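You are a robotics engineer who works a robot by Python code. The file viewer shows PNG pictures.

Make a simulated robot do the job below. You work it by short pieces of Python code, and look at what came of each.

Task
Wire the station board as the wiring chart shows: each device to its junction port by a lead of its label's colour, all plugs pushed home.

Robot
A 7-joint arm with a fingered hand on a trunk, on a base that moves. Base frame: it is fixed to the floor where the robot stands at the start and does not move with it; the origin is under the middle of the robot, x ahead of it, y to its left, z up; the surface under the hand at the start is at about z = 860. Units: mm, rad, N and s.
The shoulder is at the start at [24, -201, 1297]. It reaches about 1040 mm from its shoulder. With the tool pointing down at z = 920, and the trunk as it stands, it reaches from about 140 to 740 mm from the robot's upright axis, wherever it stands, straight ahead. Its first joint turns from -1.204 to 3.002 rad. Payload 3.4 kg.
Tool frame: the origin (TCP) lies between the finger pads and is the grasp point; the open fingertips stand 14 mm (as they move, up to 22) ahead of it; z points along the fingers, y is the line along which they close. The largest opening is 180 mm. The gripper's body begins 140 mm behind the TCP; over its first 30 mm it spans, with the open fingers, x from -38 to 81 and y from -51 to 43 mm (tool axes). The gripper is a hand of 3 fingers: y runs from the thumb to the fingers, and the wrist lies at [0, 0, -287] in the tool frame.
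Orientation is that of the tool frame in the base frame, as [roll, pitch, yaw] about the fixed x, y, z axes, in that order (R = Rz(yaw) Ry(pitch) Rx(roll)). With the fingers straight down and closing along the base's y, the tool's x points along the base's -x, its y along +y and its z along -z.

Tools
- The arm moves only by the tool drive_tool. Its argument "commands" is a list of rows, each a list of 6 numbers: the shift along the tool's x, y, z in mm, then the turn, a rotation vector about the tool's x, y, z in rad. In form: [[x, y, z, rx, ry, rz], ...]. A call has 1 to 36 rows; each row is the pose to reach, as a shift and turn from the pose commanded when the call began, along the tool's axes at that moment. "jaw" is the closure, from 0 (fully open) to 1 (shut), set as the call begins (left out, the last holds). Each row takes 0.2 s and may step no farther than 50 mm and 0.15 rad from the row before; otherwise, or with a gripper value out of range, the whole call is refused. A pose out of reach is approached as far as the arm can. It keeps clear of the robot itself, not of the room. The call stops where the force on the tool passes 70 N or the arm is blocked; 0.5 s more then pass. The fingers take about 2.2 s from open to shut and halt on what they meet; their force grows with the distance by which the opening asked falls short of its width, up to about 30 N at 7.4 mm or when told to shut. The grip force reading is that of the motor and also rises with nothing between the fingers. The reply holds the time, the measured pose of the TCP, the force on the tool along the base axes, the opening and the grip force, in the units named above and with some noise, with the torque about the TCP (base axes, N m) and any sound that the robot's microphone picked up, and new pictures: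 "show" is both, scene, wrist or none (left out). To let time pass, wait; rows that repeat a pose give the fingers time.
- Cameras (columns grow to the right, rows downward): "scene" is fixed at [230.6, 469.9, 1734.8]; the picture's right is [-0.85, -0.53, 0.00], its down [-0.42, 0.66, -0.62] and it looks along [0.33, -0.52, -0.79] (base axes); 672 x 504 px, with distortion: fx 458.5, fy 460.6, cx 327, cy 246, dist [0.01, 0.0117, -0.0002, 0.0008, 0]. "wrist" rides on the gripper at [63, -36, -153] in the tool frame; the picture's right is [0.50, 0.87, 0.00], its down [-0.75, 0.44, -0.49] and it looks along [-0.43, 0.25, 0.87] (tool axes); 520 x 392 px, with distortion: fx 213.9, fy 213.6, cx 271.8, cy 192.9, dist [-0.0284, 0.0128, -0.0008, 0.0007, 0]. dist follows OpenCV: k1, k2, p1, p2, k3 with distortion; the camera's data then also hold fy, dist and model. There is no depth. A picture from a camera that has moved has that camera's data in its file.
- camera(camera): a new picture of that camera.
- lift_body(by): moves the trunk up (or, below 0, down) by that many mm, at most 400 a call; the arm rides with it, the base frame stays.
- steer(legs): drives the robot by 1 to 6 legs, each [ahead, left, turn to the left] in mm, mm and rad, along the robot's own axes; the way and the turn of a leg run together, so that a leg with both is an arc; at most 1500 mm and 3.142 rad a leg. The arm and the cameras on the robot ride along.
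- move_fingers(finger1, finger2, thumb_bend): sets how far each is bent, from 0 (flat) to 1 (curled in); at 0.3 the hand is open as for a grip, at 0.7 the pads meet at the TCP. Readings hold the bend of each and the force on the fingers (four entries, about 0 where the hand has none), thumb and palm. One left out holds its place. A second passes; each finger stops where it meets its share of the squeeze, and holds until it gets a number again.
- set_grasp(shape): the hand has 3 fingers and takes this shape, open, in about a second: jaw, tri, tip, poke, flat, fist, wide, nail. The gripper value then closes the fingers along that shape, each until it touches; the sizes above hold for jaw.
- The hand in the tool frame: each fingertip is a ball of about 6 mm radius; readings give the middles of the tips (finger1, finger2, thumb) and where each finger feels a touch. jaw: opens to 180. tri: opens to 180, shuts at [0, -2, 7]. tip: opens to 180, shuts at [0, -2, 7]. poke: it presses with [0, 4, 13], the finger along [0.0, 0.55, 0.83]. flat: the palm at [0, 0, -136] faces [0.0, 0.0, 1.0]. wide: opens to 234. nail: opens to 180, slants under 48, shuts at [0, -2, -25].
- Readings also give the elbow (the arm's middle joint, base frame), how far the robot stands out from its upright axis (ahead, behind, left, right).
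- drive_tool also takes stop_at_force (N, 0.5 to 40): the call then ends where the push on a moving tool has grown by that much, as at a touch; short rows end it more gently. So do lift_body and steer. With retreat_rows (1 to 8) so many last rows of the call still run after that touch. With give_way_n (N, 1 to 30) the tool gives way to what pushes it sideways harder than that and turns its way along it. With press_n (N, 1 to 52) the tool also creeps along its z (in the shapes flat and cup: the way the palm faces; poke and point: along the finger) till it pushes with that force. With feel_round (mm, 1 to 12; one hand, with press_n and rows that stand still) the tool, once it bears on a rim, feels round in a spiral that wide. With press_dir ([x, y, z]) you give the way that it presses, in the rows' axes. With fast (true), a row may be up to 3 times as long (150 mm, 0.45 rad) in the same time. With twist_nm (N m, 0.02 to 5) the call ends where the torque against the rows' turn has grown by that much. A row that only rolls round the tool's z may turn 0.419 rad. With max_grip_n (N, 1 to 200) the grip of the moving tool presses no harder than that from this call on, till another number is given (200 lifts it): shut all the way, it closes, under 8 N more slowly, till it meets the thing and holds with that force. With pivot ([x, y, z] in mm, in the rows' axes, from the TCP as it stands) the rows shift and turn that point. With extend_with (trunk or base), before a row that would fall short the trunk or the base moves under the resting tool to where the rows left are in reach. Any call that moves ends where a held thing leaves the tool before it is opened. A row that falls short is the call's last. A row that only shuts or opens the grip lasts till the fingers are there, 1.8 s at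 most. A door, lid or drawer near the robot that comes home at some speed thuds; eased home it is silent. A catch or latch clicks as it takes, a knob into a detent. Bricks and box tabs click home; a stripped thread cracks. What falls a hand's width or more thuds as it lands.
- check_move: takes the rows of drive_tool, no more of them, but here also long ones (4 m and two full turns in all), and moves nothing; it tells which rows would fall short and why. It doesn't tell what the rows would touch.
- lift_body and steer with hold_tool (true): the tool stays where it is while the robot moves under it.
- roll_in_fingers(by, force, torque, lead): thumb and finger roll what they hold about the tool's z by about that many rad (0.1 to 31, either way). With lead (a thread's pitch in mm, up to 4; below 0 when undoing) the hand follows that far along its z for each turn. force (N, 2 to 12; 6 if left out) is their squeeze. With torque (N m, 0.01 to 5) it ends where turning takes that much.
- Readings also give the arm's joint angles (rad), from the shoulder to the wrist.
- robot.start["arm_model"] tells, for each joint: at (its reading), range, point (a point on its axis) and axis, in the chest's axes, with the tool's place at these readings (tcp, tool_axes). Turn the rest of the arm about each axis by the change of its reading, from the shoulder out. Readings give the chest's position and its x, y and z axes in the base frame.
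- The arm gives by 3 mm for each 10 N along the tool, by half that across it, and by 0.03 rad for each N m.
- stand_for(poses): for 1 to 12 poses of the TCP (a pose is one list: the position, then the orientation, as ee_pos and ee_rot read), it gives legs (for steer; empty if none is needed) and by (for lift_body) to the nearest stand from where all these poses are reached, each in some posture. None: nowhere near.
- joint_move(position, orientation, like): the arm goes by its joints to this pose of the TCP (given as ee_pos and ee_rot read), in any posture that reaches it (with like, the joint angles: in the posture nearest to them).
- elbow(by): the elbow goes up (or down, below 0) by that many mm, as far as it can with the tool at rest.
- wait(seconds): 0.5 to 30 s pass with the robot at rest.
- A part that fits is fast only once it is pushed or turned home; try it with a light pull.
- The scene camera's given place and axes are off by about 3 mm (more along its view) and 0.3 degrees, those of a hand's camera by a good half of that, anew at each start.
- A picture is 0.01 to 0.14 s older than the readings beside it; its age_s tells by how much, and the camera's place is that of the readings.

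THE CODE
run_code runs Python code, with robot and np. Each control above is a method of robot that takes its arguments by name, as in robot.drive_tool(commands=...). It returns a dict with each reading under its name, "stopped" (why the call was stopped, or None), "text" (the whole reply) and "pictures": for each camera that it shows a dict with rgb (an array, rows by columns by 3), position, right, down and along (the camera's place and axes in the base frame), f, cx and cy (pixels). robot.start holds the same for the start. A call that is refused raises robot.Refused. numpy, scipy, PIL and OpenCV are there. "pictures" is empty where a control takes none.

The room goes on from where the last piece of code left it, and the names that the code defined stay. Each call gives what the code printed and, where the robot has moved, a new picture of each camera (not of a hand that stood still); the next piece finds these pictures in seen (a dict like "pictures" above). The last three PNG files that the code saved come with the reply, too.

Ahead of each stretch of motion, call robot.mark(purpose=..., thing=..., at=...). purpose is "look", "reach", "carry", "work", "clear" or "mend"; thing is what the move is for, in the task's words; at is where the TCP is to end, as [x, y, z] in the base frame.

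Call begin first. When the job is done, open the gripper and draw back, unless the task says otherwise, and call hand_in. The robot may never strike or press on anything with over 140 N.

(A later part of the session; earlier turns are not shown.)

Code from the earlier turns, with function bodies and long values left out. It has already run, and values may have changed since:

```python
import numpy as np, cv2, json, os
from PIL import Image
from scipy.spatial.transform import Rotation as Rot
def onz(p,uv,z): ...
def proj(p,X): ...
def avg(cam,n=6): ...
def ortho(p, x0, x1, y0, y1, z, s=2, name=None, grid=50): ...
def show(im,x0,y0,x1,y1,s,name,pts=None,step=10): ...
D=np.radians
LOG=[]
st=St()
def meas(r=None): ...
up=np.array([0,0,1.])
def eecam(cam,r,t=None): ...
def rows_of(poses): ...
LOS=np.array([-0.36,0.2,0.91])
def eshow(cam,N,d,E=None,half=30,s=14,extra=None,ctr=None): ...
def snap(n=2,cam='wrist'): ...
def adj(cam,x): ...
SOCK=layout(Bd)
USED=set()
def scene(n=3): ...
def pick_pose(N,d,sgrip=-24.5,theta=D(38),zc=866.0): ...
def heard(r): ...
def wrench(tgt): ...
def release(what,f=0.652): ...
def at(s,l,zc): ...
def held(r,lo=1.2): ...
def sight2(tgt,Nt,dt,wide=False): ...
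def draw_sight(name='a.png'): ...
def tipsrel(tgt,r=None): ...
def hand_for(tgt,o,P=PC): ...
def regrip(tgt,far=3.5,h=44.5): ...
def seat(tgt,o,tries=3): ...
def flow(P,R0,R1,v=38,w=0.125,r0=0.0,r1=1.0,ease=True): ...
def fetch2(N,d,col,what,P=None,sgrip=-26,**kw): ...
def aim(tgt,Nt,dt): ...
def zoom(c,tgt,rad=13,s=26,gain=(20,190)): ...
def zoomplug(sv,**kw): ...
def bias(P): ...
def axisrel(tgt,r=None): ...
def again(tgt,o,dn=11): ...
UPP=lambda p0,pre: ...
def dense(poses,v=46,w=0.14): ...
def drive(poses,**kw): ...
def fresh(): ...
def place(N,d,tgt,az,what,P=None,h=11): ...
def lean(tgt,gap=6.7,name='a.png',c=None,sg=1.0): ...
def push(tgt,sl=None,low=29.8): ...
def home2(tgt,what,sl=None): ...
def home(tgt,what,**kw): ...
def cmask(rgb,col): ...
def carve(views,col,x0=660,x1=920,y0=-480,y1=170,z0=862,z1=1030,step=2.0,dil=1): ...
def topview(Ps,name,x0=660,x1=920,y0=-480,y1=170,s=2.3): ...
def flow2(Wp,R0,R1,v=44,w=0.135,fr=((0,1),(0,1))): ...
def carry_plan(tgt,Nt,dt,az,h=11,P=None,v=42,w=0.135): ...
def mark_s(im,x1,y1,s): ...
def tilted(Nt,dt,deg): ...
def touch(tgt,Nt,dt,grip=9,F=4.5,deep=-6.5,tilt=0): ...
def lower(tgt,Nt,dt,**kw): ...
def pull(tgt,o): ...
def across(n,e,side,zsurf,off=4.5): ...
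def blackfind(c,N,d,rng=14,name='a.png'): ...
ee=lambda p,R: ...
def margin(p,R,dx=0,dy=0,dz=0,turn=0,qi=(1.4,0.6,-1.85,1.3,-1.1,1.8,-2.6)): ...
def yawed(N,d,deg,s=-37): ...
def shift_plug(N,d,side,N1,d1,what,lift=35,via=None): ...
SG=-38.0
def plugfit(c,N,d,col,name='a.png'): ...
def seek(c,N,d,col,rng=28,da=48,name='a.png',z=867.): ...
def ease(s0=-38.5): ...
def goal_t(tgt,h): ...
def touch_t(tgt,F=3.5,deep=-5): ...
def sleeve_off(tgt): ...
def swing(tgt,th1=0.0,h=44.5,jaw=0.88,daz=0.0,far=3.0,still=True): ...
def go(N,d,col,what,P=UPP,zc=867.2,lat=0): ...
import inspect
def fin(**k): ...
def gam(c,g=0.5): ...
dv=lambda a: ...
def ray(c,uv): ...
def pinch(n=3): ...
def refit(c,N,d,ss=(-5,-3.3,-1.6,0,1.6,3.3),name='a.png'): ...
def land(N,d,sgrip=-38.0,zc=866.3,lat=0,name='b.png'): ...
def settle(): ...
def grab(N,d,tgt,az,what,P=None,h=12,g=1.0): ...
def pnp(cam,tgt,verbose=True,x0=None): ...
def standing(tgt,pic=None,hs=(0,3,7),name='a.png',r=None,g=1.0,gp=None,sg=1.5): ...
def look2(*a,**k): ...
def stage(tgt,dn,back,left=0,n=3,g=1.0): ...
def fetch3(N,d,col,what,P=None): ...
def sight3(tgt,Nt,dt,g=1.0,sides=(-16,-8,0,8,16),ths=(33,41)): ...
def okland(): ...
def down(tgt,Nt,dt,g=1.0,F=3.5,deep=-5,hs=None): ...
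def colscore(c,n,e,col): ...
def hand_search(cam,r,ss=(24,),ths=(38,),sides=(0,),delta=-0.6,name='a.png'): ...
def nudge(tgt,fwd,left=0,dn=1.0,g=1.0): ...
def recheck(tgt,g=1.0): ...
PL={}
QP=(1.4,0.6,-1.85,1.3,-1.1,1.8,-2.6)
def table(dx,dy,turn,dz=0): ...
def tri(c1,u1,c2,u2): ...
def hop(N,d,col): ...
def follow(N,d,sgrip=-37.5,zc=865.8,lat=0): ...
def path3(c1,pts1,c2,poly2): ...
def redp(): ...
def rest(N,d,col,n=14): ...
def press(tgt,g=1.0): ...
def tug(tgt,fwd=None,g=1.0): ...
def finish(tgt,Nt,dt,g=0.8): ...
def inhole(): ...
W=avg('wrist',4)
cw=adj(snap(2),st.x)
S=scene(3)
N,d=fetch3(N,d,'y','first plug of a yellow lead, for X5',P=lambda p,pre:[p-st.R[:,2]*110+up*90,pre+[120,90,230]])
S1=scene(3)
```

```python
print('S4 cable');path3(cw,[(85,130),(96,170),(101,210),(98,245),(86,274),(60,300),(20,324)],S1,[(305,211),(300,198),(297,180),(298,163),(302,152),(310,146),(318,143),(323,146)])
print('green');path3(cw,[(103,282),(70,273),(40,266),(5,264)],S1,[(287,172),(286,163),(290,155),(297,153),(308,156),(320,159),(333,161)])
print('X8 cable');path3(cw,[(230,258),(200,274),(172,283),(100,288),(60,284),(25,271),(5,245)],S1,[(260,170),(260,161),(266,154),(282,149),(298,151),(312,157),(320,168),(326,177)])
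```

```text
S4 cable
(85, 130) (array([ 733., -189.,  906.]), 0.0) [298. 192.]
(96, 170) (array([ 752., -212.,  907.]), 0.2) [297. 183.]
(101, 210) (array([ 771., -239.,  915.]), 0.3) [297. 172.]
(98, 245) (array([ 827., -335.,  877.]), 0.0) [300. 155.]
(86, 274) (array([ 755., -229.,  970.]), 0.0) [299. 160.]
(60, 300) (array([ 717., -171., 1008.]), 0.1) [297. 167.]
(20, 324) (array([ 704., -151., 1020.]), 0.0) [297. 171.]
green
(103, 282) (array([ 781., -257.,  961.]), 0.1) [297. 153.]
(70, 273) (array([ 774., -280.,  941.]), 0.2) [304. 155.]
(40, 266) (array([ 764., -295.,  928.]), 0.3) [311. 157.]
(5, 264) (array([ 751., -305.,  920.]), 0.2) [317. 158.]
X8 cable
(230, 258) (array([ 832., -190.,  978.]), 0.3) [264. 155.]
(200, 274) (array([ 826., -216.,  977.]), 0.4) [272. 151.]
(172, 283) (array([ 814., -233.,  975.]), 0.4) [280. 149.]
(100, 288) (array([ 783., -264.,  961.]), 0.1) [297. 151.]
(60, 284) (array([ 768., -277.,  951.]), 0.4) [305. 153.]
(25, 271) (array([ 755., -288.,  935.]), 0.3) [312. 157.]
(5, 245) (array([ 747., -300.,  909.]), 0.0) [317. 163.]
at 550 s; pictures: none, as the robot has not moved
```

```python
L=[x for x in LOG if 506<x['time']<507.2][0];print(L['time'],L['ee_pos'])
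c5=adj(eecam(cw,L),np.array([-0.92,0.5,-0.88,0.26,1.26,1.11]));print(proj(c5,SOCK['X5']),proj(c5,SOCK['X10']))
path3(c5,[(487,3),(478,25),(468,48),(457,75),(445,102),(428,132),(405,149),(380,151)],cw,[(75,105),(85,130),(96,170),(101,210),(98,245),(86,274),(60,300),(20,324),(0,334)])
print();path3(c5,[(487,3),(478,25),(468,48),(457,75),(445,102),(428,132),(405,149),(380,151)],S1,[(305,211),(300,198),(297,180),(298,163),(302,152),(310,146),(318,143),(323,146)])
```

```text
506.6 [726.4, -393.0, 938.4]
[421.83  49.95] [410.04  94.86]
(487, 3) (array([ 750., -208.,  913.]), 0.0) [ 96. 172.]
(478, 25) (array([ 756., -216.,  919.]), 0.2) [ 99. 190.]
(468, 48) (array([ 762., -226.,  926.]), 0.4) [101. 210.]
(457, 75) (array([ 769., -239.,  936.]), 0.2) [100. 234.]
(445, 102) (array([ 774., -255.,  947.]), 0.3) [ 92. 262.]
(428, 132) (array([ 767., -280.,  962.]), 0.0) [ 55. 304.]
(405, 149) (array([ 755., -302.,  967.]), 1.1) [  2. 333.]
(380, 151) (array([ 781., -311.,  949.]), 0.1) [ 55. 304.]

(487, 3) (array([ 750., -209.,  914.]), 0.2) [297. 182.]
(478, 25) (array([ 755., -217.,  920.]), 0.4) [297. 178.]
(468, 48) (array([ 761., -226.,  926.]), 0.5) [297. 173.]
(457, 75) (array([ 768., -239.,  936.]), 0.4) [298. 166.]
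(445, 102) (array([ 773., -255.,  947.]), 0.5) [299. 159.]
(428, 132) (array([ 771., -278.,  961.]), 0.1) [305. 150.]
(405, 149) (array([ 761., -300.,  965.]), 0.1) [312. 145.]
(380, 151) (array([ 770., -313.,  953.]), 0.1) [312. 145.]
at 550 s; pictures: none, as the robot has not moved
```

```python
N,d=land(N,d,zc=865.8)
Nt=None
if okland():
    P=dict(via=[(428,-632,948),(540,-480,1010),(668,-300,995)],last=(-34,-11,7),fr=((0,.03,.8,1),(0,0,1,1)))
    Nt,dt=grab(N,d,'X5',D(-10),'first plug of a yellow lead, to X5',P=P,g=0.8,h=11)
    show(scene(2)['rgb'].astype(np.uint8),260,90,520,240,4,'c.png',step=20)
```

```text
landed 551.3 [393.7, -646.1, 876.3] [0.4, -1.2, 2.8] [1.9, 1.9] [[11.5, 9.7, 14.0], [-11.7, 9.9, 14.1], None]
plug [ 355.6 -635.   867. ] yaw -15.6 score 63 rms 0.32 n=92 moved [-0.2  1.7] others [('62', 0.1), ('60', 0.2), ('52', -0.6), ('40', -3.2)]
tips in plug frame [[-38.4, 12.4, -0.1], [-38.9, -13.3, -0.4], [-20.4, -1.3, 23.0]]
   552.6 [0.69, 0.68, 0.63] [3.1, 3.3] [[7.8, 4.8, 7.4], [-9.2, 3.9, 7.8]] [[3.1, 5.1, 7.8], [-5.1, 4.7, 8.0], None] z [866.8 867.2] Fz 2.1
   553.5 [0.68, 0.69, 0.63] [4.3, 4.4] [[9.0, 4.0, 9.3], [-6.7, 3.8, 8.5]] [[4.8, 4.3, 8.8], [-3.0, 3.5, 8.2], None] z [866.2 866.9] Fz 0.11
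half width 7.9 centre 1.1 tips z [866.2 866.9] landing z 866.8
expected side -3
carried 557.7 None [760.0, -241.1, 963.0] ff [4.3, 4.2, 0.1, 0.0, 0.0, 0.1] [[9.0, 4.0, 9.3], [-6.7, 3.8, 8.5], [-0.6, -22.7, 6.8]] [[4.4, 4.4, 8.7], [-4.0, 3.6, 8.4], None] q [1.693, 0.475, -1.826, 1.854, -2.215, 1.157, -1.663]
score 49 (colour 41) N [  1.78 -23.01  34.05] theta 45.7 side 2.0 tip [  2.13 -30.16  41.03] off x -0.7 n -0.8 s -36.8 rms 0.23 n=59
score 30 (colour 30) N [  8.97 -20.53  31.41] theta 43.0 side 14.2 tip [ 11.43 -27.14  38.5 ] off x -0.5 n -2.4 s -34.0 rms 0.40 n=50
score 29 (colour 11) N [ -2.91 -16.24  38.37] theta 32.7 side -6.3 tip [ -4.01 -21.62  46.73] off x -0.1 n -1.0 s -35.9 rms 0.26 n=46
pnp [-0.2   1.09 -0.56  1.03  0.09  3.52] {'X3': 0.1, 'X5': 0.12} TCP shift [-0.06  1.65 -0.61]
tip - socket [-7.   4.1 11.1] pin dir [-0.14  0.07 -0.99] 2.5 s
at 558 s; pictures: scene, wrist, b.png, a.png, c.png
```

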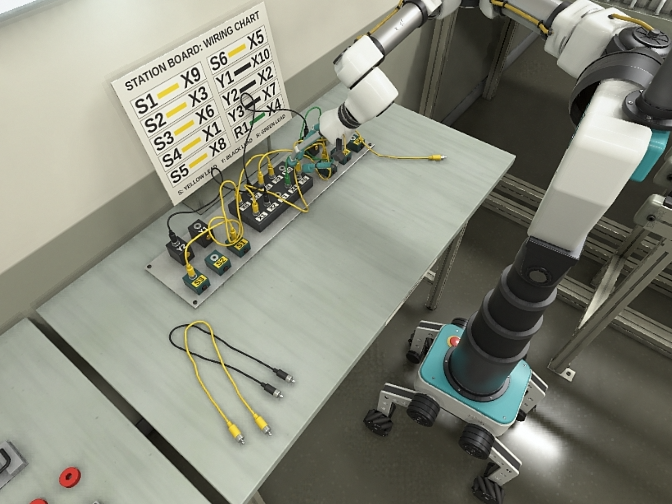

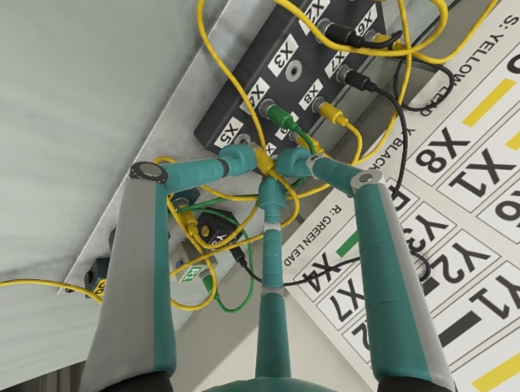

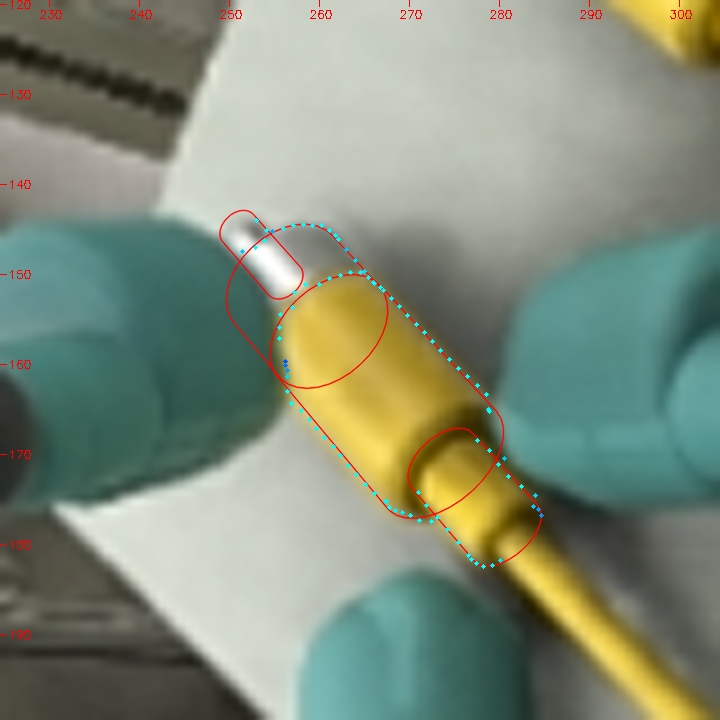

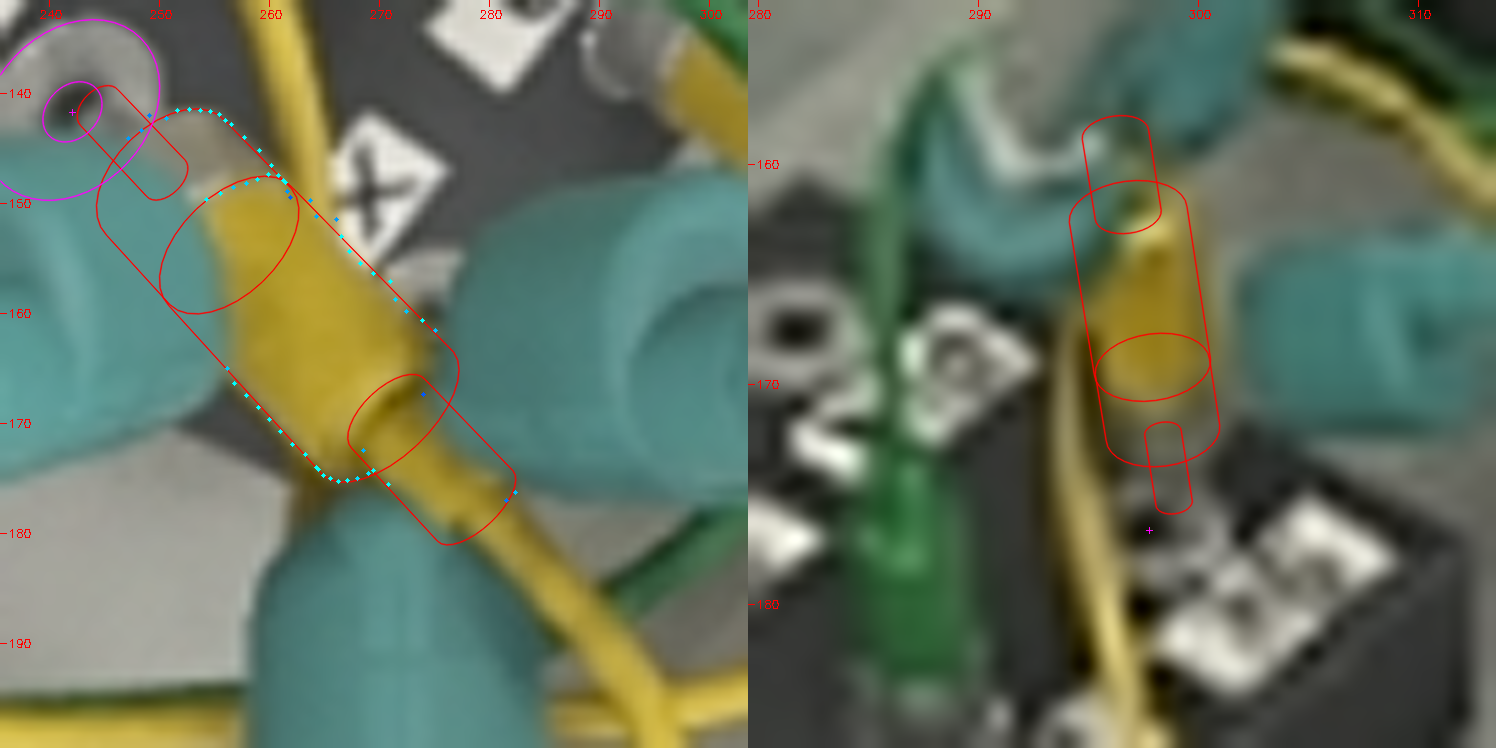

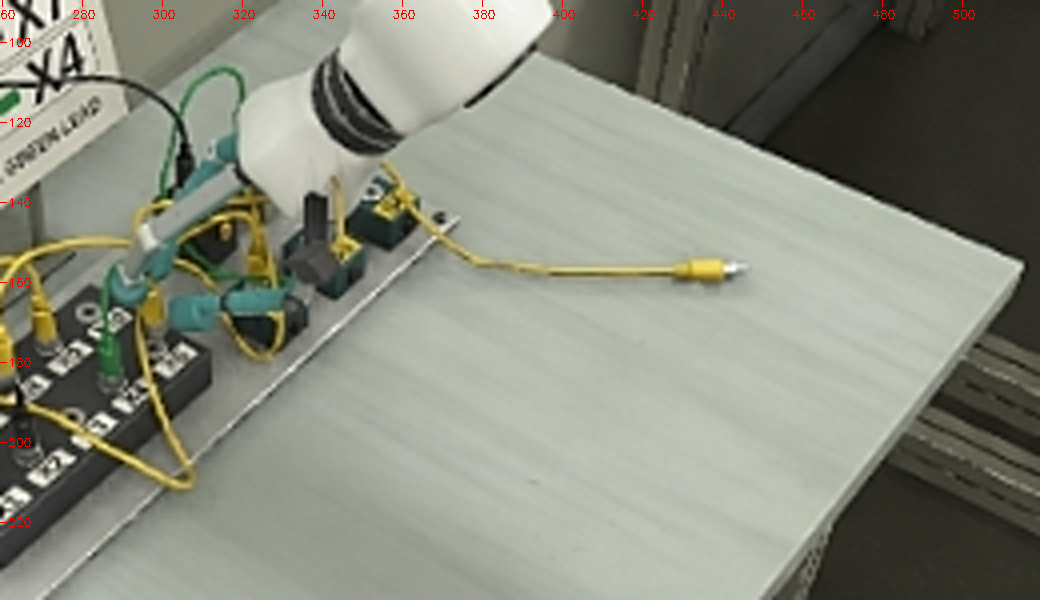

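```python
ok=finish('X5',Nt,dt,g=0.8);print(ok)
```

```text
touched 560.1 None [759.6, -241.2, 948.3] F [-0.8, -0.2, 2.3] ff [4.5, 4.6, 0.0, 0.1, 0.1, 0.0] [[9.6, 4.6, 9.6], [-6.7, 3.8, 8.5], [-0.6, -22.7, 6.8]]
tip - socket by the readings [ 0.1  1.1 -2.9] []
   pinch rel socket (toward hand, left, up) [-1.5  2.1 44.4] half width 8.2 F [-0.8, -0.2, 2.3] ff [4.5, 4.6] 0.1 []
score 44 (colour 40) N [  1.39 -21.45  34.45] theta 43.7 side 0.8 tip [  1.54 -28.36  41.68] off x -0.6 n -1.0 s -36.1 rms 0.32 n=63
score 44 (colour 35) N [  2.43 -23.77  31.93] theta 49.1 side 2.0 tip [  2.78 -31.31  38.48] off x -0.3 n -1.0 s -36.1 rms 0.28 n=57
score 44 (colour 34) N [  2.34 -23.72  32.17] theta 48.8 side 1.9 tip [  2.66 -31.24  38.75] off x -0.3 n -1.0 s -36.2 rms 0.28 n=60
pnp [-0.26  0.68 -0.84  1.42  0.34  3.08] {'X3': 0.12, 'X5': 0.2, 'S6': 0.07} TCP shift [-0.17  1.24 -0.94]
by the picture: tip (toward hand, left, up) [-1.9  0.2 -2.3] sleeve [-0.2  1.2 43.6]
   pinch rel socket (toward hand, left, up) [-1.4  1.9 44.2] half width 8.2 F [-0.8, -0.2, 2.3] ff [4.5, 4.6] 0.1 []
561.0 None [[7.3, 6.3, 8.2], [-5.3, 5.0, 6.8]]
   pinch rel socket (toward hand, left, up) [ 1.  -1.6 37.5] half width 6.3 F [0.4, -0.9, 5.1] ff [4.7, 4.8] 0.0 []
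pnp [ 0.08  1.7   0.15  1.89 -1.23  4.23] {'X3': 0.04} TCP shift [0.34 2.46 0.26]
score 34 gap 2.6 rms 0.35 sleeve (toward hand, left, up) [-2.5 -2.9 38.3]
562.2 None [[8.5, 11.1, 8.4], [-6.1, 9.1, 8.1]]
   pinch rel socket (toward hand, left, up) [ 0.1  0.1 36. ] half width 7.3 F [0.6, 0.3, 11.2] ff [6.0, 6.1] 0.1 []
pnp [-0.08  1.13 -0.36  1.15 -0.35  3.52] {'X3': 0.01} TCP shift [ 0.08  1.73 -0.35]
score 26 gap 1.7 rms 0.48 sleeve (toward hand, left, up) [-0.5 -1.4 37.7]
563.1 None [[8.1, 12.3, 9.2], [-5.3, 10.1, 8.0]]
   pinch rel socket (toward hand, left, up) [ 0.1  0.6 32.6] half width 6.7 F [-0.6, -0.2, 12.7] ff [6.4, 6.6] 0.0 ['heard: snap']
pnp [-0.2   0.97 -0.86 -0.42  0.68  4.05] {'X3': 0.09, 'X5': 0.09} TCP shift [-0.1   1.52 -0.95]
score 37 gap -0.3 rms 0.43 sleeve (toward hand, left, up) [-0.6 -0.5 35.7]
   pinch rel socket (toward hand, left, up) [-0.7  0.8 33.8] half width 6.7 F [0.5, 0.5, -3.1] ff [1.5, 1.3] 0.0 []
pnp [ 0.11  0.77 -0.24  0.82 -0.74  2.91] {'X3': 0.02} TCP shift [ 0.28  1.26 -0.16]
score 39 gap -0.0 rms 0.31 sleeve (toward hand, left, up) [ 4.3  1.8 35.7]
True
at 564 s; pictures: scene, wrist, b.png, a.png, c.png
```

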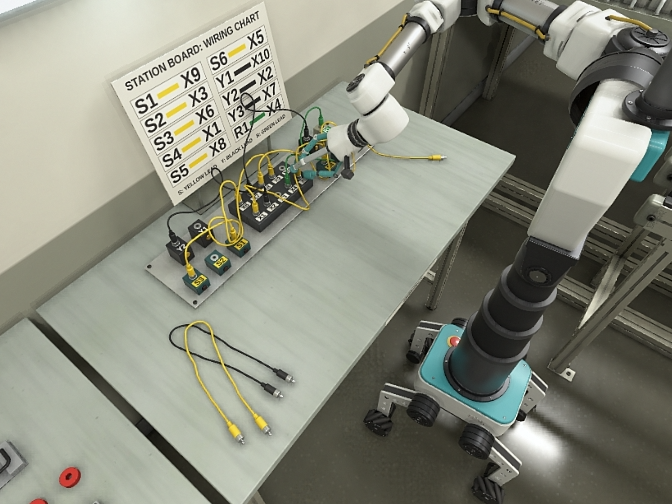

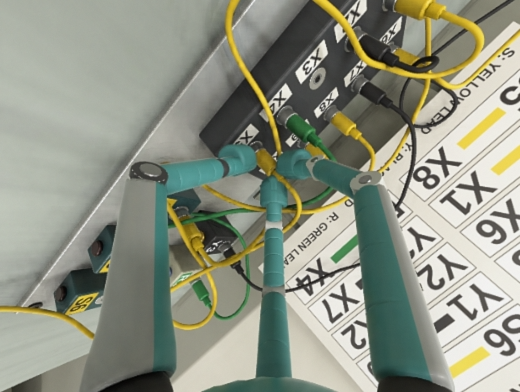

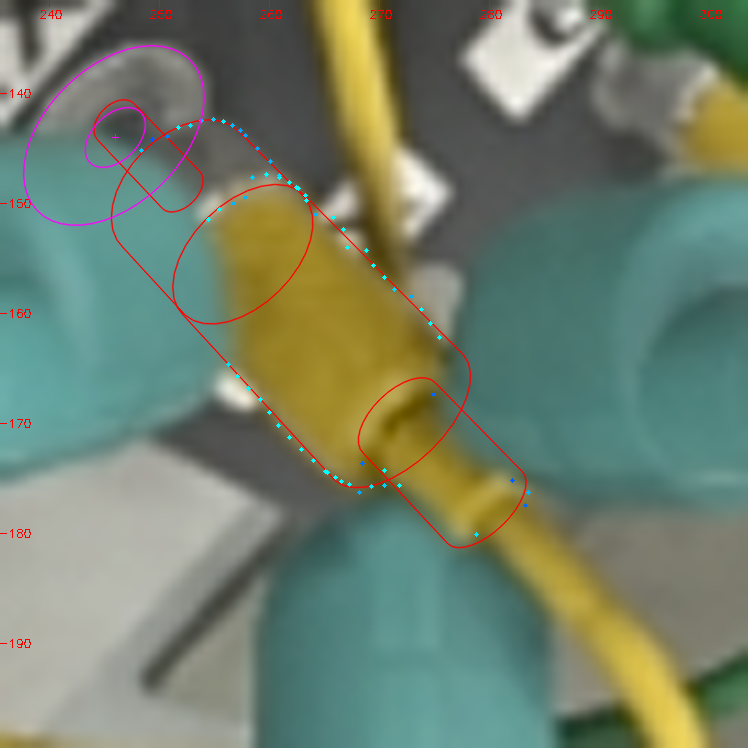

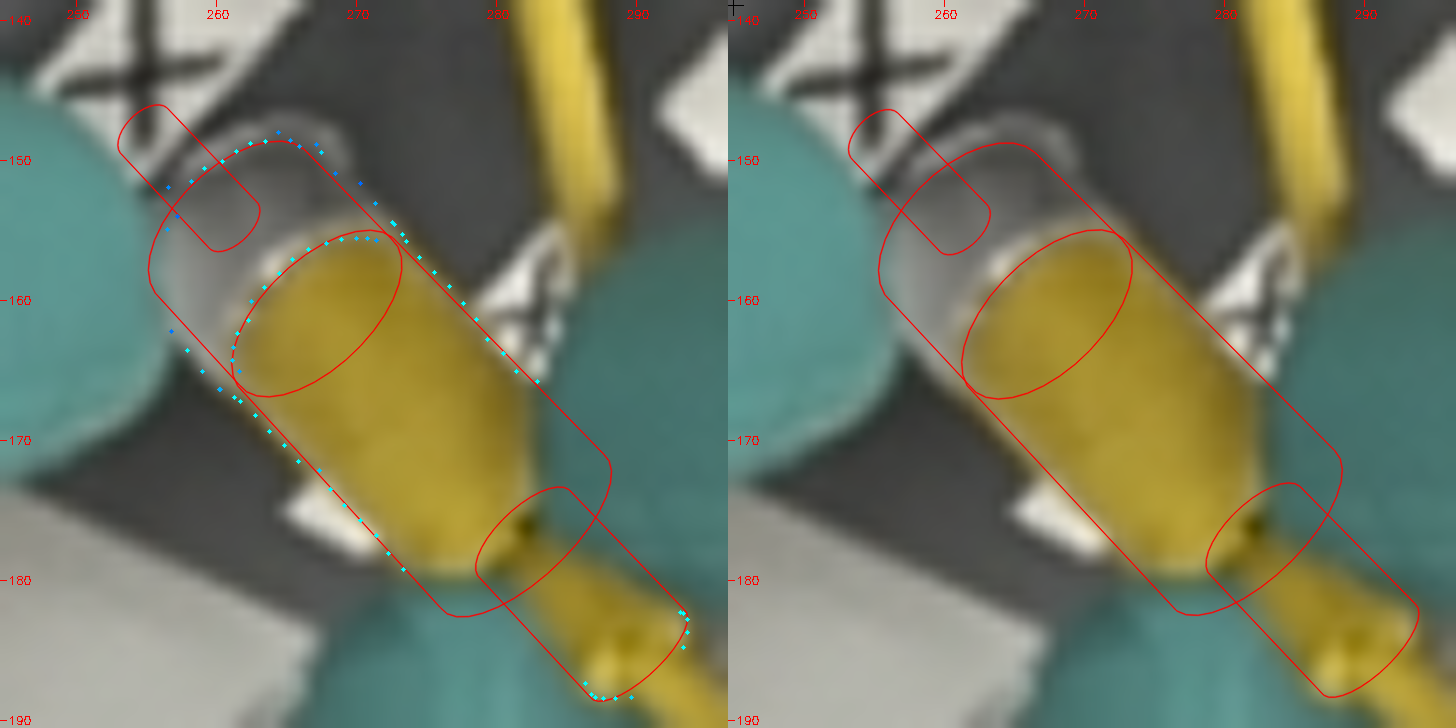

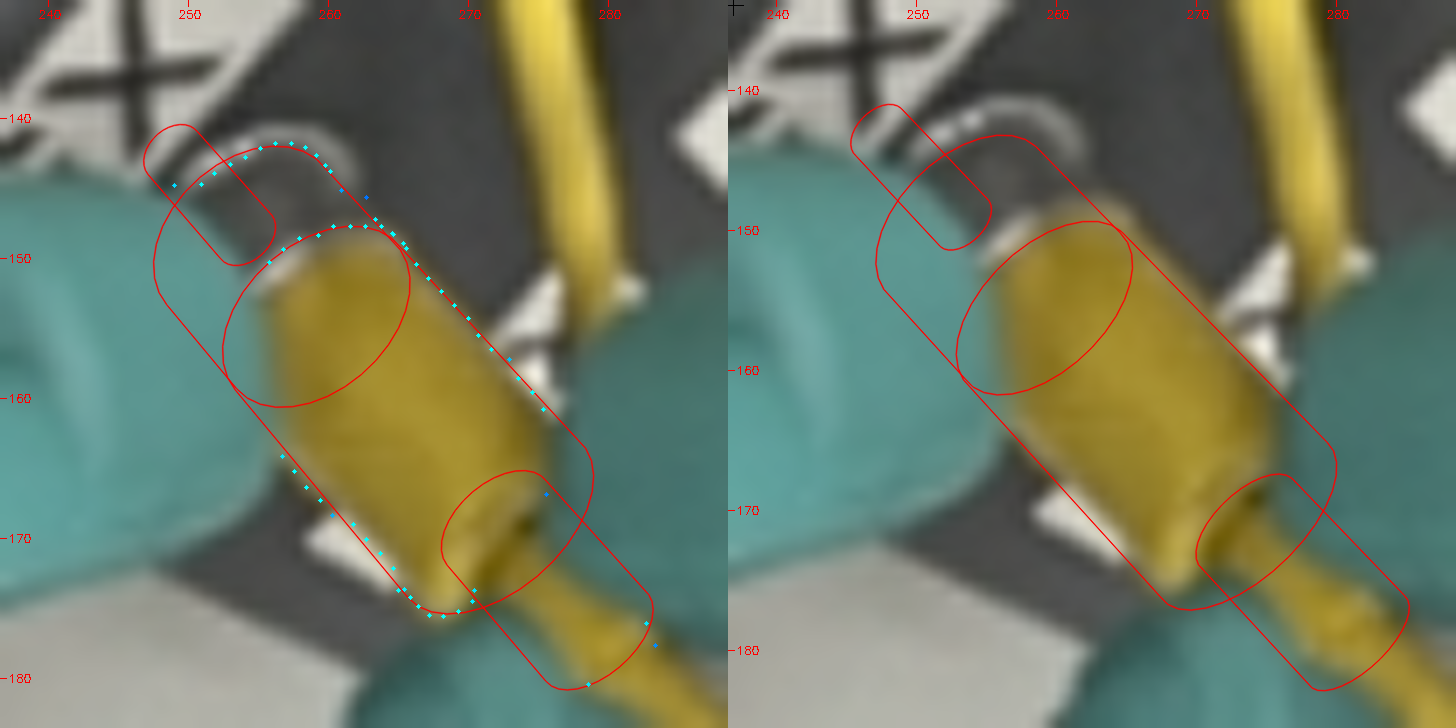

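```python
USED.add('X5')
S=scene(3);ortho(S,300,900,-700,-200,867,s=1.8,name='s.png')
q=onz(S,(443,157),867);N,d=seek(S,q,dv(30),'y',rng=14,da=25,name='a.png')
for th in (38,45,52):
  for da in (0,-8,-15):
    dd=Rot.from_rotvec([0,0,D(da)]).apply(d);print(th,da,margin(*pick_pose(N+(dd-d)*38,dd,sgrip=SG,zc=867,theta=D(th)),qi=QP)[:4])
```

```text
plug [ 486.9 -551.4  867. ] yaw 36.0 match 29 rms 0.53 n=121 moved [ 1.1 -3.5]
38 0 (-0.01, 7, 0.1, array([ 1.59,  0.53, -2.24,  1.38, -1.28,  1.81, -3.01]))
38 -8 (0.03, 7, 0.1, array([ 1.58,  0.56, -2.24,  1.32, -1.22,  1.81, -2.97]))
38 -15 (0.07, 7, 0.1, array([ 1.57,  0.6 , -2.23,  1.28, -1.16,  1.81, -2.93]))
45 0 (0.04, 7, 0.1, array([ 1.62,  0.62, -2.2 ,  1.5 , -1.33,  1.73, -2.97]))
45 -8 (0.08, 7, 0.1, array([ 1.6 ,  0.66, -2.18,  1.45, -1.28,  1.74, -2.92]))
45 -15 (0.13, 7, 0.1, array([ 1.59,  0.69, -2.17,  1.41, -1.23,  1.73, -2.87]))
52 0 (0.08, 7, 0.1, array([ 1.61,  0.73, -2.1 ,  1.61, -1.42,  1.7 , -2.93]))
52 -8 (0.14, 7, 0.1, array([ 1.59,  0.76, -2.07,  1.57, -1.38,  1.7 , -2.87]))
52 -15 (0.19, 7, 0.1, array([ 1.57,  0.79, -2.05,  1.54, -1.34,  1.7 , -2.81]))
at 564 s; pictures: s.png, a.png
```

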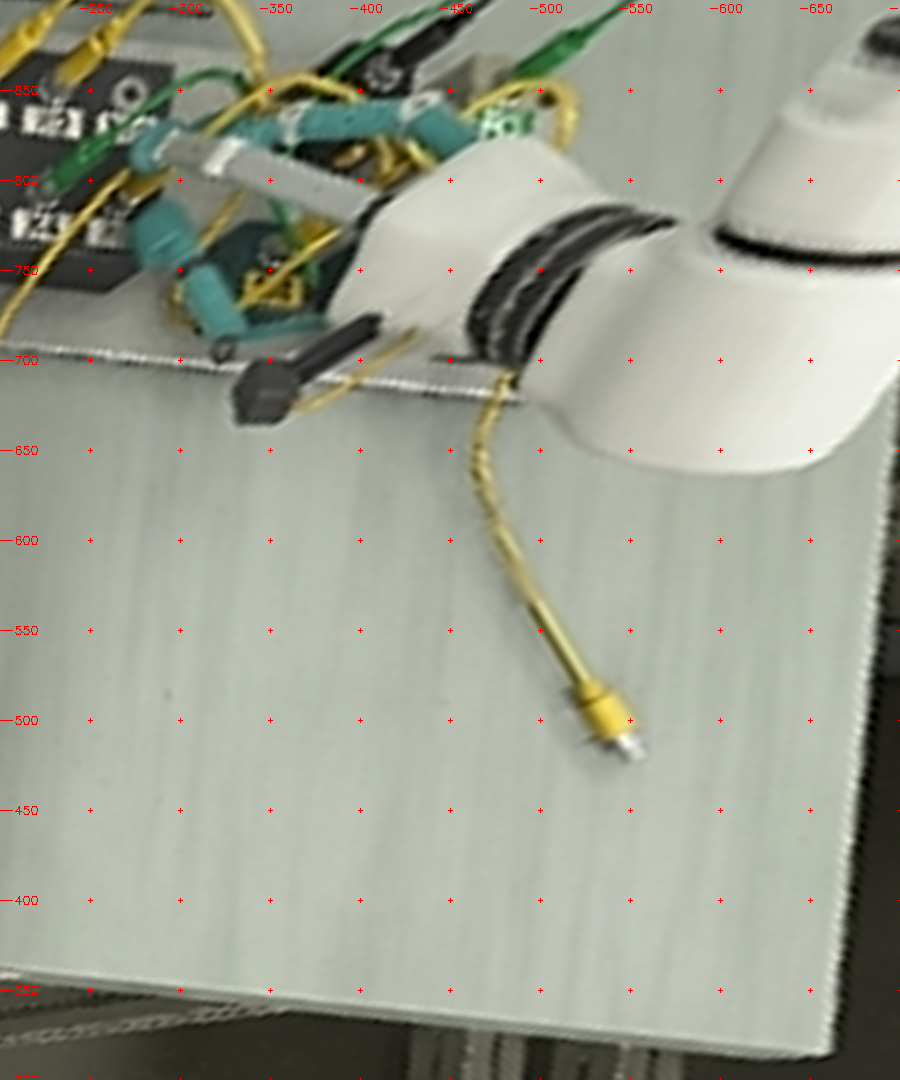

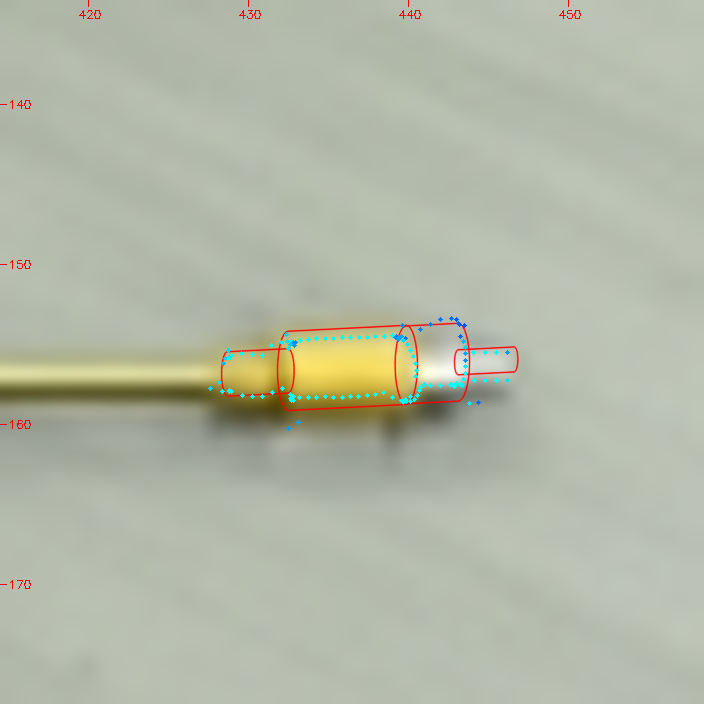

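```python
d=dv(33)
p_,R_=st.p.copy(),st.R.copy()
for da in (0,-6,-12):
    dd=Rot.from_rotvec([0,0,D(da)]).apply(d);pp,Rp=pick_pose(N+(dd-d)*38,dd,sgrip=SG,zc=865.5);pre=pp-Rp@LOS*26+up*5
    ps=flow([st.p,st.p-st.R[:,2]*100+up*70,pre+[50,30,170],pre],st.R,Rp,v=44,w=0.14,r0=0.14,r1=0.95)
    print(da,robot.check_move(commands=rows_of(ps+[(pp,Rp)]))['text'][:420])
pp,Rp=pick_pose(N,d,sgrip=SG,zc=865.5)
for kw in (dict(),dict(dz=80),dict(dz=-80),dict(dz=-160),dict(turn=0.25),dict(dy=-50),dict(dx=40)): print(kw,margin(pp,Rp,qi=QP,**kw)[:4])
```

```text
0 every row is in reach
fingertips at the last pose, as now bent (base frame): [[513.0, -525.0, 867.0], [520.0, -536.0, 868.0], [505.0, -540.0, 890.0]]
-6 every row is in reach
fingertips at the last pose, as now bent (base frame): [[514.0, -524.0, 867.0], [520.0, -536.0, 868.0], [504.0, -538.0, 890.0]]
-12 every row is in reach
fingertips at the last pose, as now bent (base frame): [[514.0, -524.0, 867.0], [519.0, -536.0, 869.0], [503.0, -536.0, 890.0]]
{} (0.0, 7, 0.1, array([ 1.58,  0.54, -2.24,  1.35, -1.26,  1.81, -3.  ]))
{'dz': 80} (-0.05, 7, 0.1, array([ 1.41,  0.48, -2.21,  1.18, -1.33,  1.75, -3.05]))
{'dz': -80} (0.03, 7, 0.1, array([ 1.75,  0.58, -2.27,  1.47, -1.19,  1.88, -2.98]))
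{'dz': -160} (0.03, 7, 0.1, array([ 1.91,  0.61, -2.29,  1.54, -1.1 ,  1.97, -2.98]))
{'turn': 0.25} (0.1, 7, 0.1, array([ 1.59,  0.88, -2.24,  1.53, -1.3 ,  1.78, -2.9 ]))
{'dy': -50} (0.07, 7, 0.1, array([ 1.57,  0.45, -2.23,  1.33, -1.2 ,  1.8 , -2.94]))
{'dx': 40} (0.1, 7, 0.1, array([ 1.59,  0.6 , -2.24,  1.5 , -1.28,  1.78, -2.9 ]))
at 564 s; pictures: scene, wrist
```

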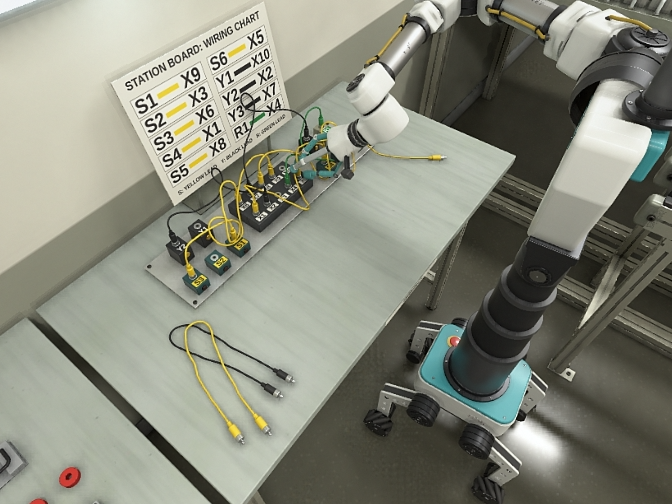

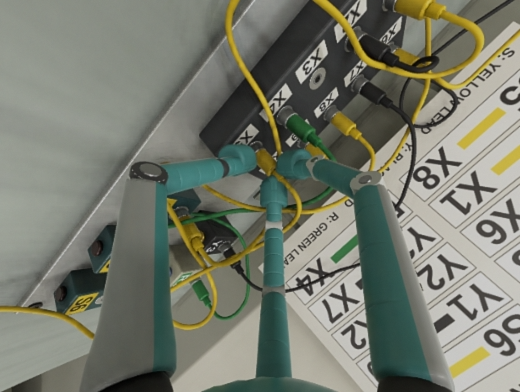

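```python
release('yellow plug in X5',0.662)
N,d_=rest(N,d,'y');d=d if abs(np.degrees(np.arccos(d@d_)))<5 else d_
N,d=fetch3(N,d,'y','second plug of the yellow lead from X5',P=lambda p,pre:[p-st.R[:,2]*100+up*70,pre+[50,30,170]])
show(scene(3)['rgb'].astype(np.uint8),260,80,480,240,5,'c.png');
```

```text
open [[13.5, 8.3, 7.7], [-13.1, 9.1, 6.7], [-0.6, -22.7, 6.8]] [0.0, 0.1, 0.1, 0.0, 0.0, 0.1]
plug [ 489.1 -554.5  867. ] yaw 42.6 match 29 rms 0.40 n=121 moved [ 2.2 -3.2]
plug [ 486.6 -550.7  867. ] yaw 35.4 match 29 rms 0.51 n=121 moved [-2.5  3.9]
plug [ 486.6 -550.8  867. ] yaw 35.4 match 29 rms 0.51 n=120 moved [-0.  -0.1]
hover 569.1 None [527.1, -514.1, 899.9] [-0.4, 0.7, -0.1] q [1.557, 0.539, -2.122, 1.353, -1.292, 1.902, -2.944]
plug [ 483.8 -551.8  867. ] yaw 34.3 match 38 rms 0.37 n=92 moved [-2.8 -1. ]
plug [ 486.5 -549.3  867. ] yaw 33.5 score 67 rms 0.33 n=107 moved [2.7 2.4] others [('67', -0.1), ('66', 0.4), ('51', 3.2), ('50', 4.1), ('45', 5.5)]
at 569 s; pictures: scene, wrist, a.png, c.png
```

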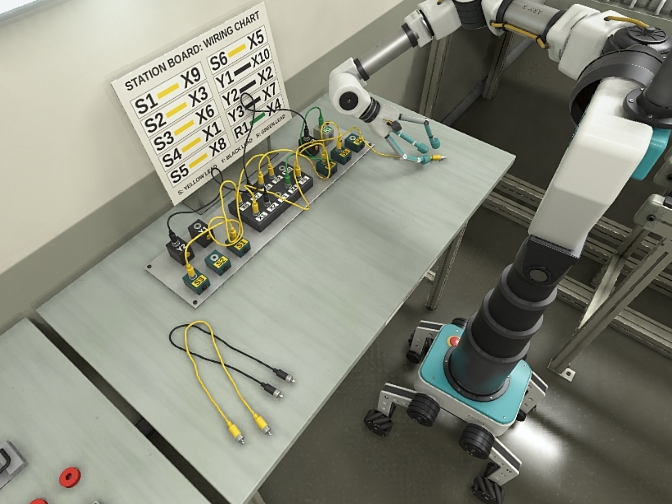

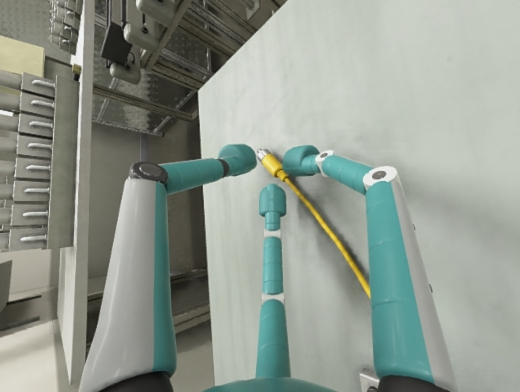

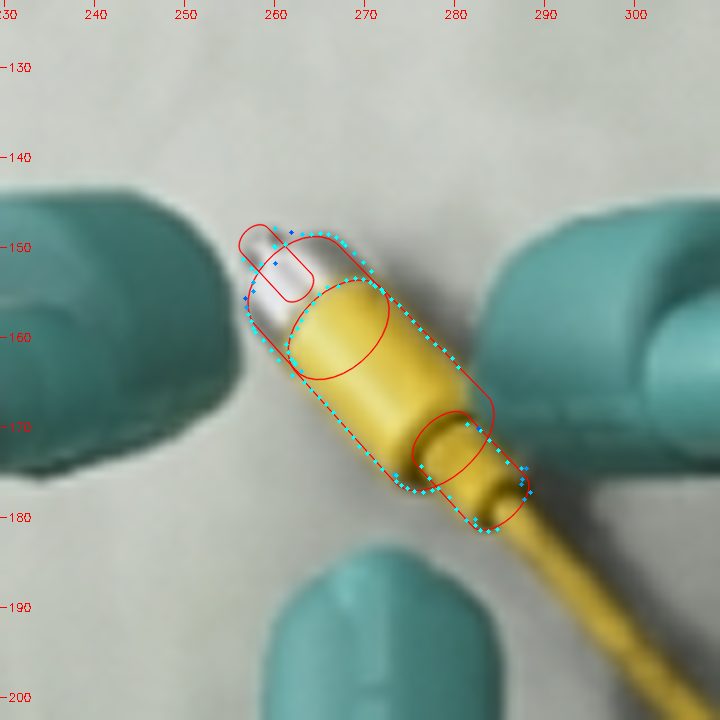

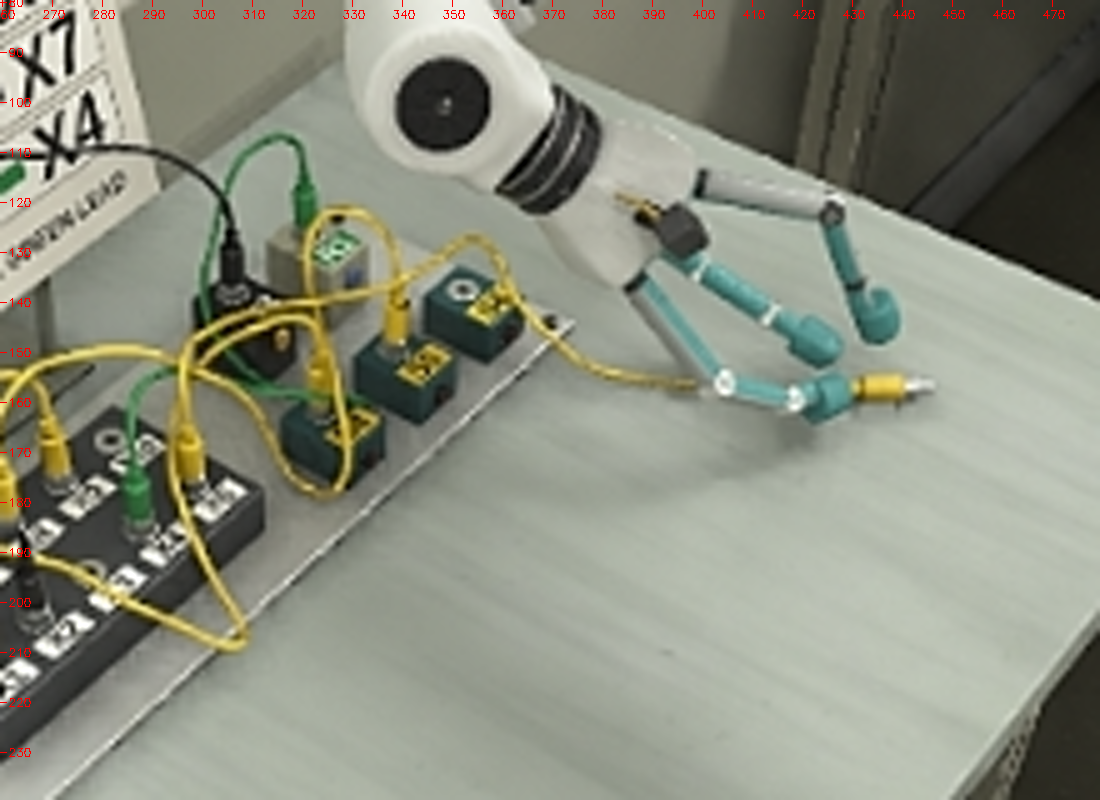

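```python
N,d=land(N,d,zc=865.8)
Nt=None
if okland():
    P=dict(via=[(548,-525,950),(635,-510,1022)],last=(-24,-13,36),fr=((0,.03,.88,1),(0,0,1,1)))
    Nt,dt=grab(N,d,'S6',D(-5),'second plug of the yellow lead from X5, to S6',P=P,g=0.8)
    show(scene(2)['rgb'].astype(np.uint8),260,80,440,220,6,'c.png')
```

```text
landed 570.5 [521.2, -528.4, 876.3] [0.0, 0.0, 3.3] [1.3, 1.3] [[11.0, 9.5, 14.3], [-11.0, 10.0, 13.9], None]
plug [ 485.5 -551.9  867. ] yaw 33.2 score 53 rms 0.29 n=85 moved [-1.  -2.6] others [('52', -2.9), ('46', -2.5), ('46', 0.5), ('27', -3.1)]
tips in plug frame [[-41.1, 13.5, -1.2], [-42.0, -13.5, -1.3], [-23.4, -0.6, 23.0]]
at 571 s; pictures: scene, wrist, b.png
```

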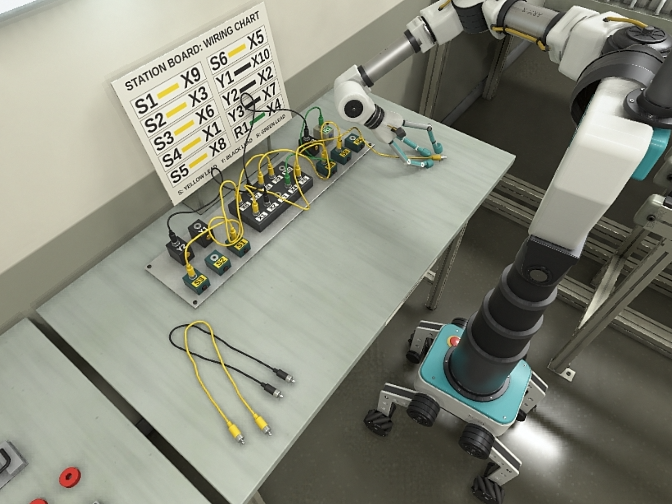

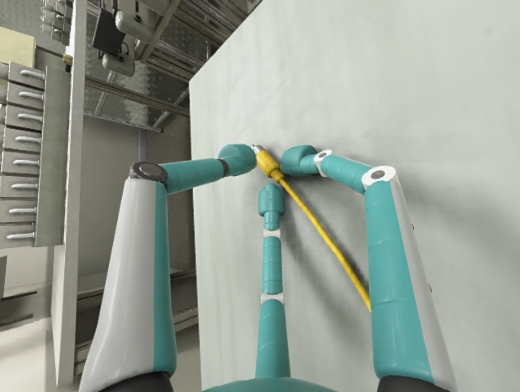

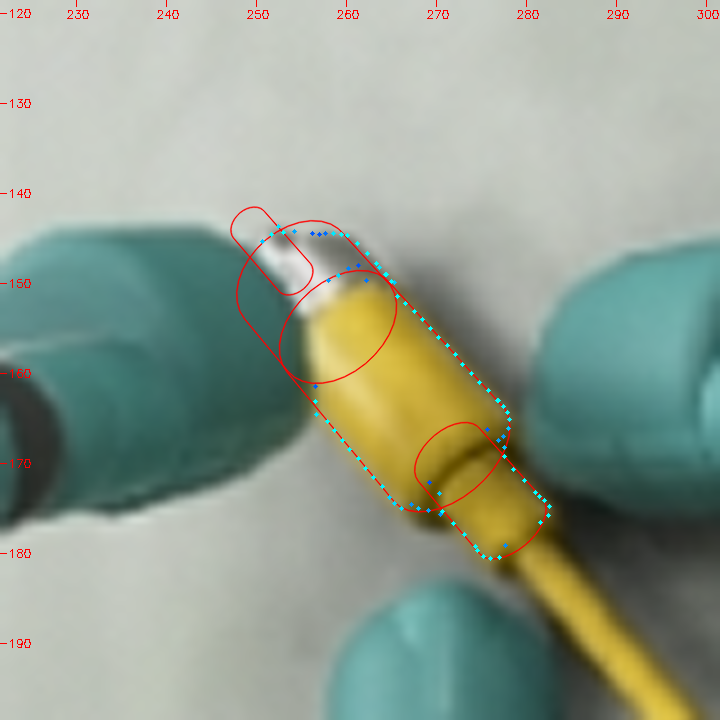

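```python
src=inspect.getsource(refit).replace("best.append(((E[3]*np.exp(-(res/0.45)**2)).sum(),n,e,E,rms))","best.append(((E[3]*np.exp(-(res/0.45)**2)).sum()+0.25*colscore(c,n,e,st.col),n,e,E,rms))");exec(src)
c=snap(2);N,d=refit(c,N,d,ss=(-4.5,-3,-1.5,0),name='b.png')
p,R=meas();st.T=(np.array(st.r['fingertips'])@R.T+p-N)@np.array([d,np.cross(d,up),up]).T;print(st.T.round(1).tolist())
if okland():
    P=dict(via=[(548,-525,950),(635,-510,1022)],last=(-24,-13,36),fr=((0,.03,.88,1),(0,0,1,1)))
    Nt,dt=grab(N,d,'S6',D(-5),'second plug of the yellow lead from X5, to S6',P=P,g=0.8)
    show(scene(2)['rgb'].astype(np.uint8),260,80,440,220,6,'c.png')
```

```text
plug [ 487.8 -550.2  867. ] yaw 32.7 score 80 rms 0.25 n=93 moved [2.3 1.7] others [('80', 0.1), ('80', 0.1), ('63', 2.7)]
[[-38.2, 13.6, -1.2], [-39.3, -13.4, -1.3], [-20.6, -0.7, 23.0]]
   571.5 [0.69, 0.69, 0.63] [3.3, 3.4] [[7.9, 3.5, 8.2], [-8.0, 4.0, 7.7]] [[4.2, 3.8, 7.6], [-3.9, 3.8, 8.3], None] z [868.2 868.1] Fz 1.8
half width 8.0 centre -0.0 tips z [868.2 868.1] landing z 865.8
expected side -4
carried 575.3 None [722.9, -458.6, 958.7] ff [3.2, 3.3, 0.0, 0.0, 0.0, 0.1] [[8.1, 2.9, 6.8], [-8.0, 4.0, 7.7], [-0.6, -22.7, 6.8]] [[3.6, 3.1, 9.1], [-3.8, 4.0, 5.9], None] q [1.745, 1.045, -1.915, 2.112, -2.25, 1.035, -1.827]
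score 43 (colour 7) N [ -5.25 -16.23  38.07] theta 31.7 side -8.2 tip [ -6.67 -21.43  46.5 ] off x -0.0 n -0.5 s -36.9 rms 0.21 n=52
score 40 (colour 9) N [ -5.25 -15.9   37.77] theta 31.5 side -8.3 tip [ -6.68 -21.06  46.22] off x -0.0 n -0.6 s -36.5 rms 0.19 n=50
score 39 (colour 22) N [ -1.21 -24.7   31.68] theta 48.7 side -1.9 tip [ -1.55 -32.21  38.27] off x 0.0 n -0.2 s -37.3 rms 0.31 n=53
pnp [-0.78  1.27 -1.4   2.58  1.85  2.27] {'S6': 0.04} TCP shift [-0.84  1.81 -1.77]
tip - socket [ 5.  -4.3 10.3] pin dir [ 0.11 -0.08 -0.99] 2.8 s
at 575 s; pictures: scene, wrist, b.png, a.png, c.png
```

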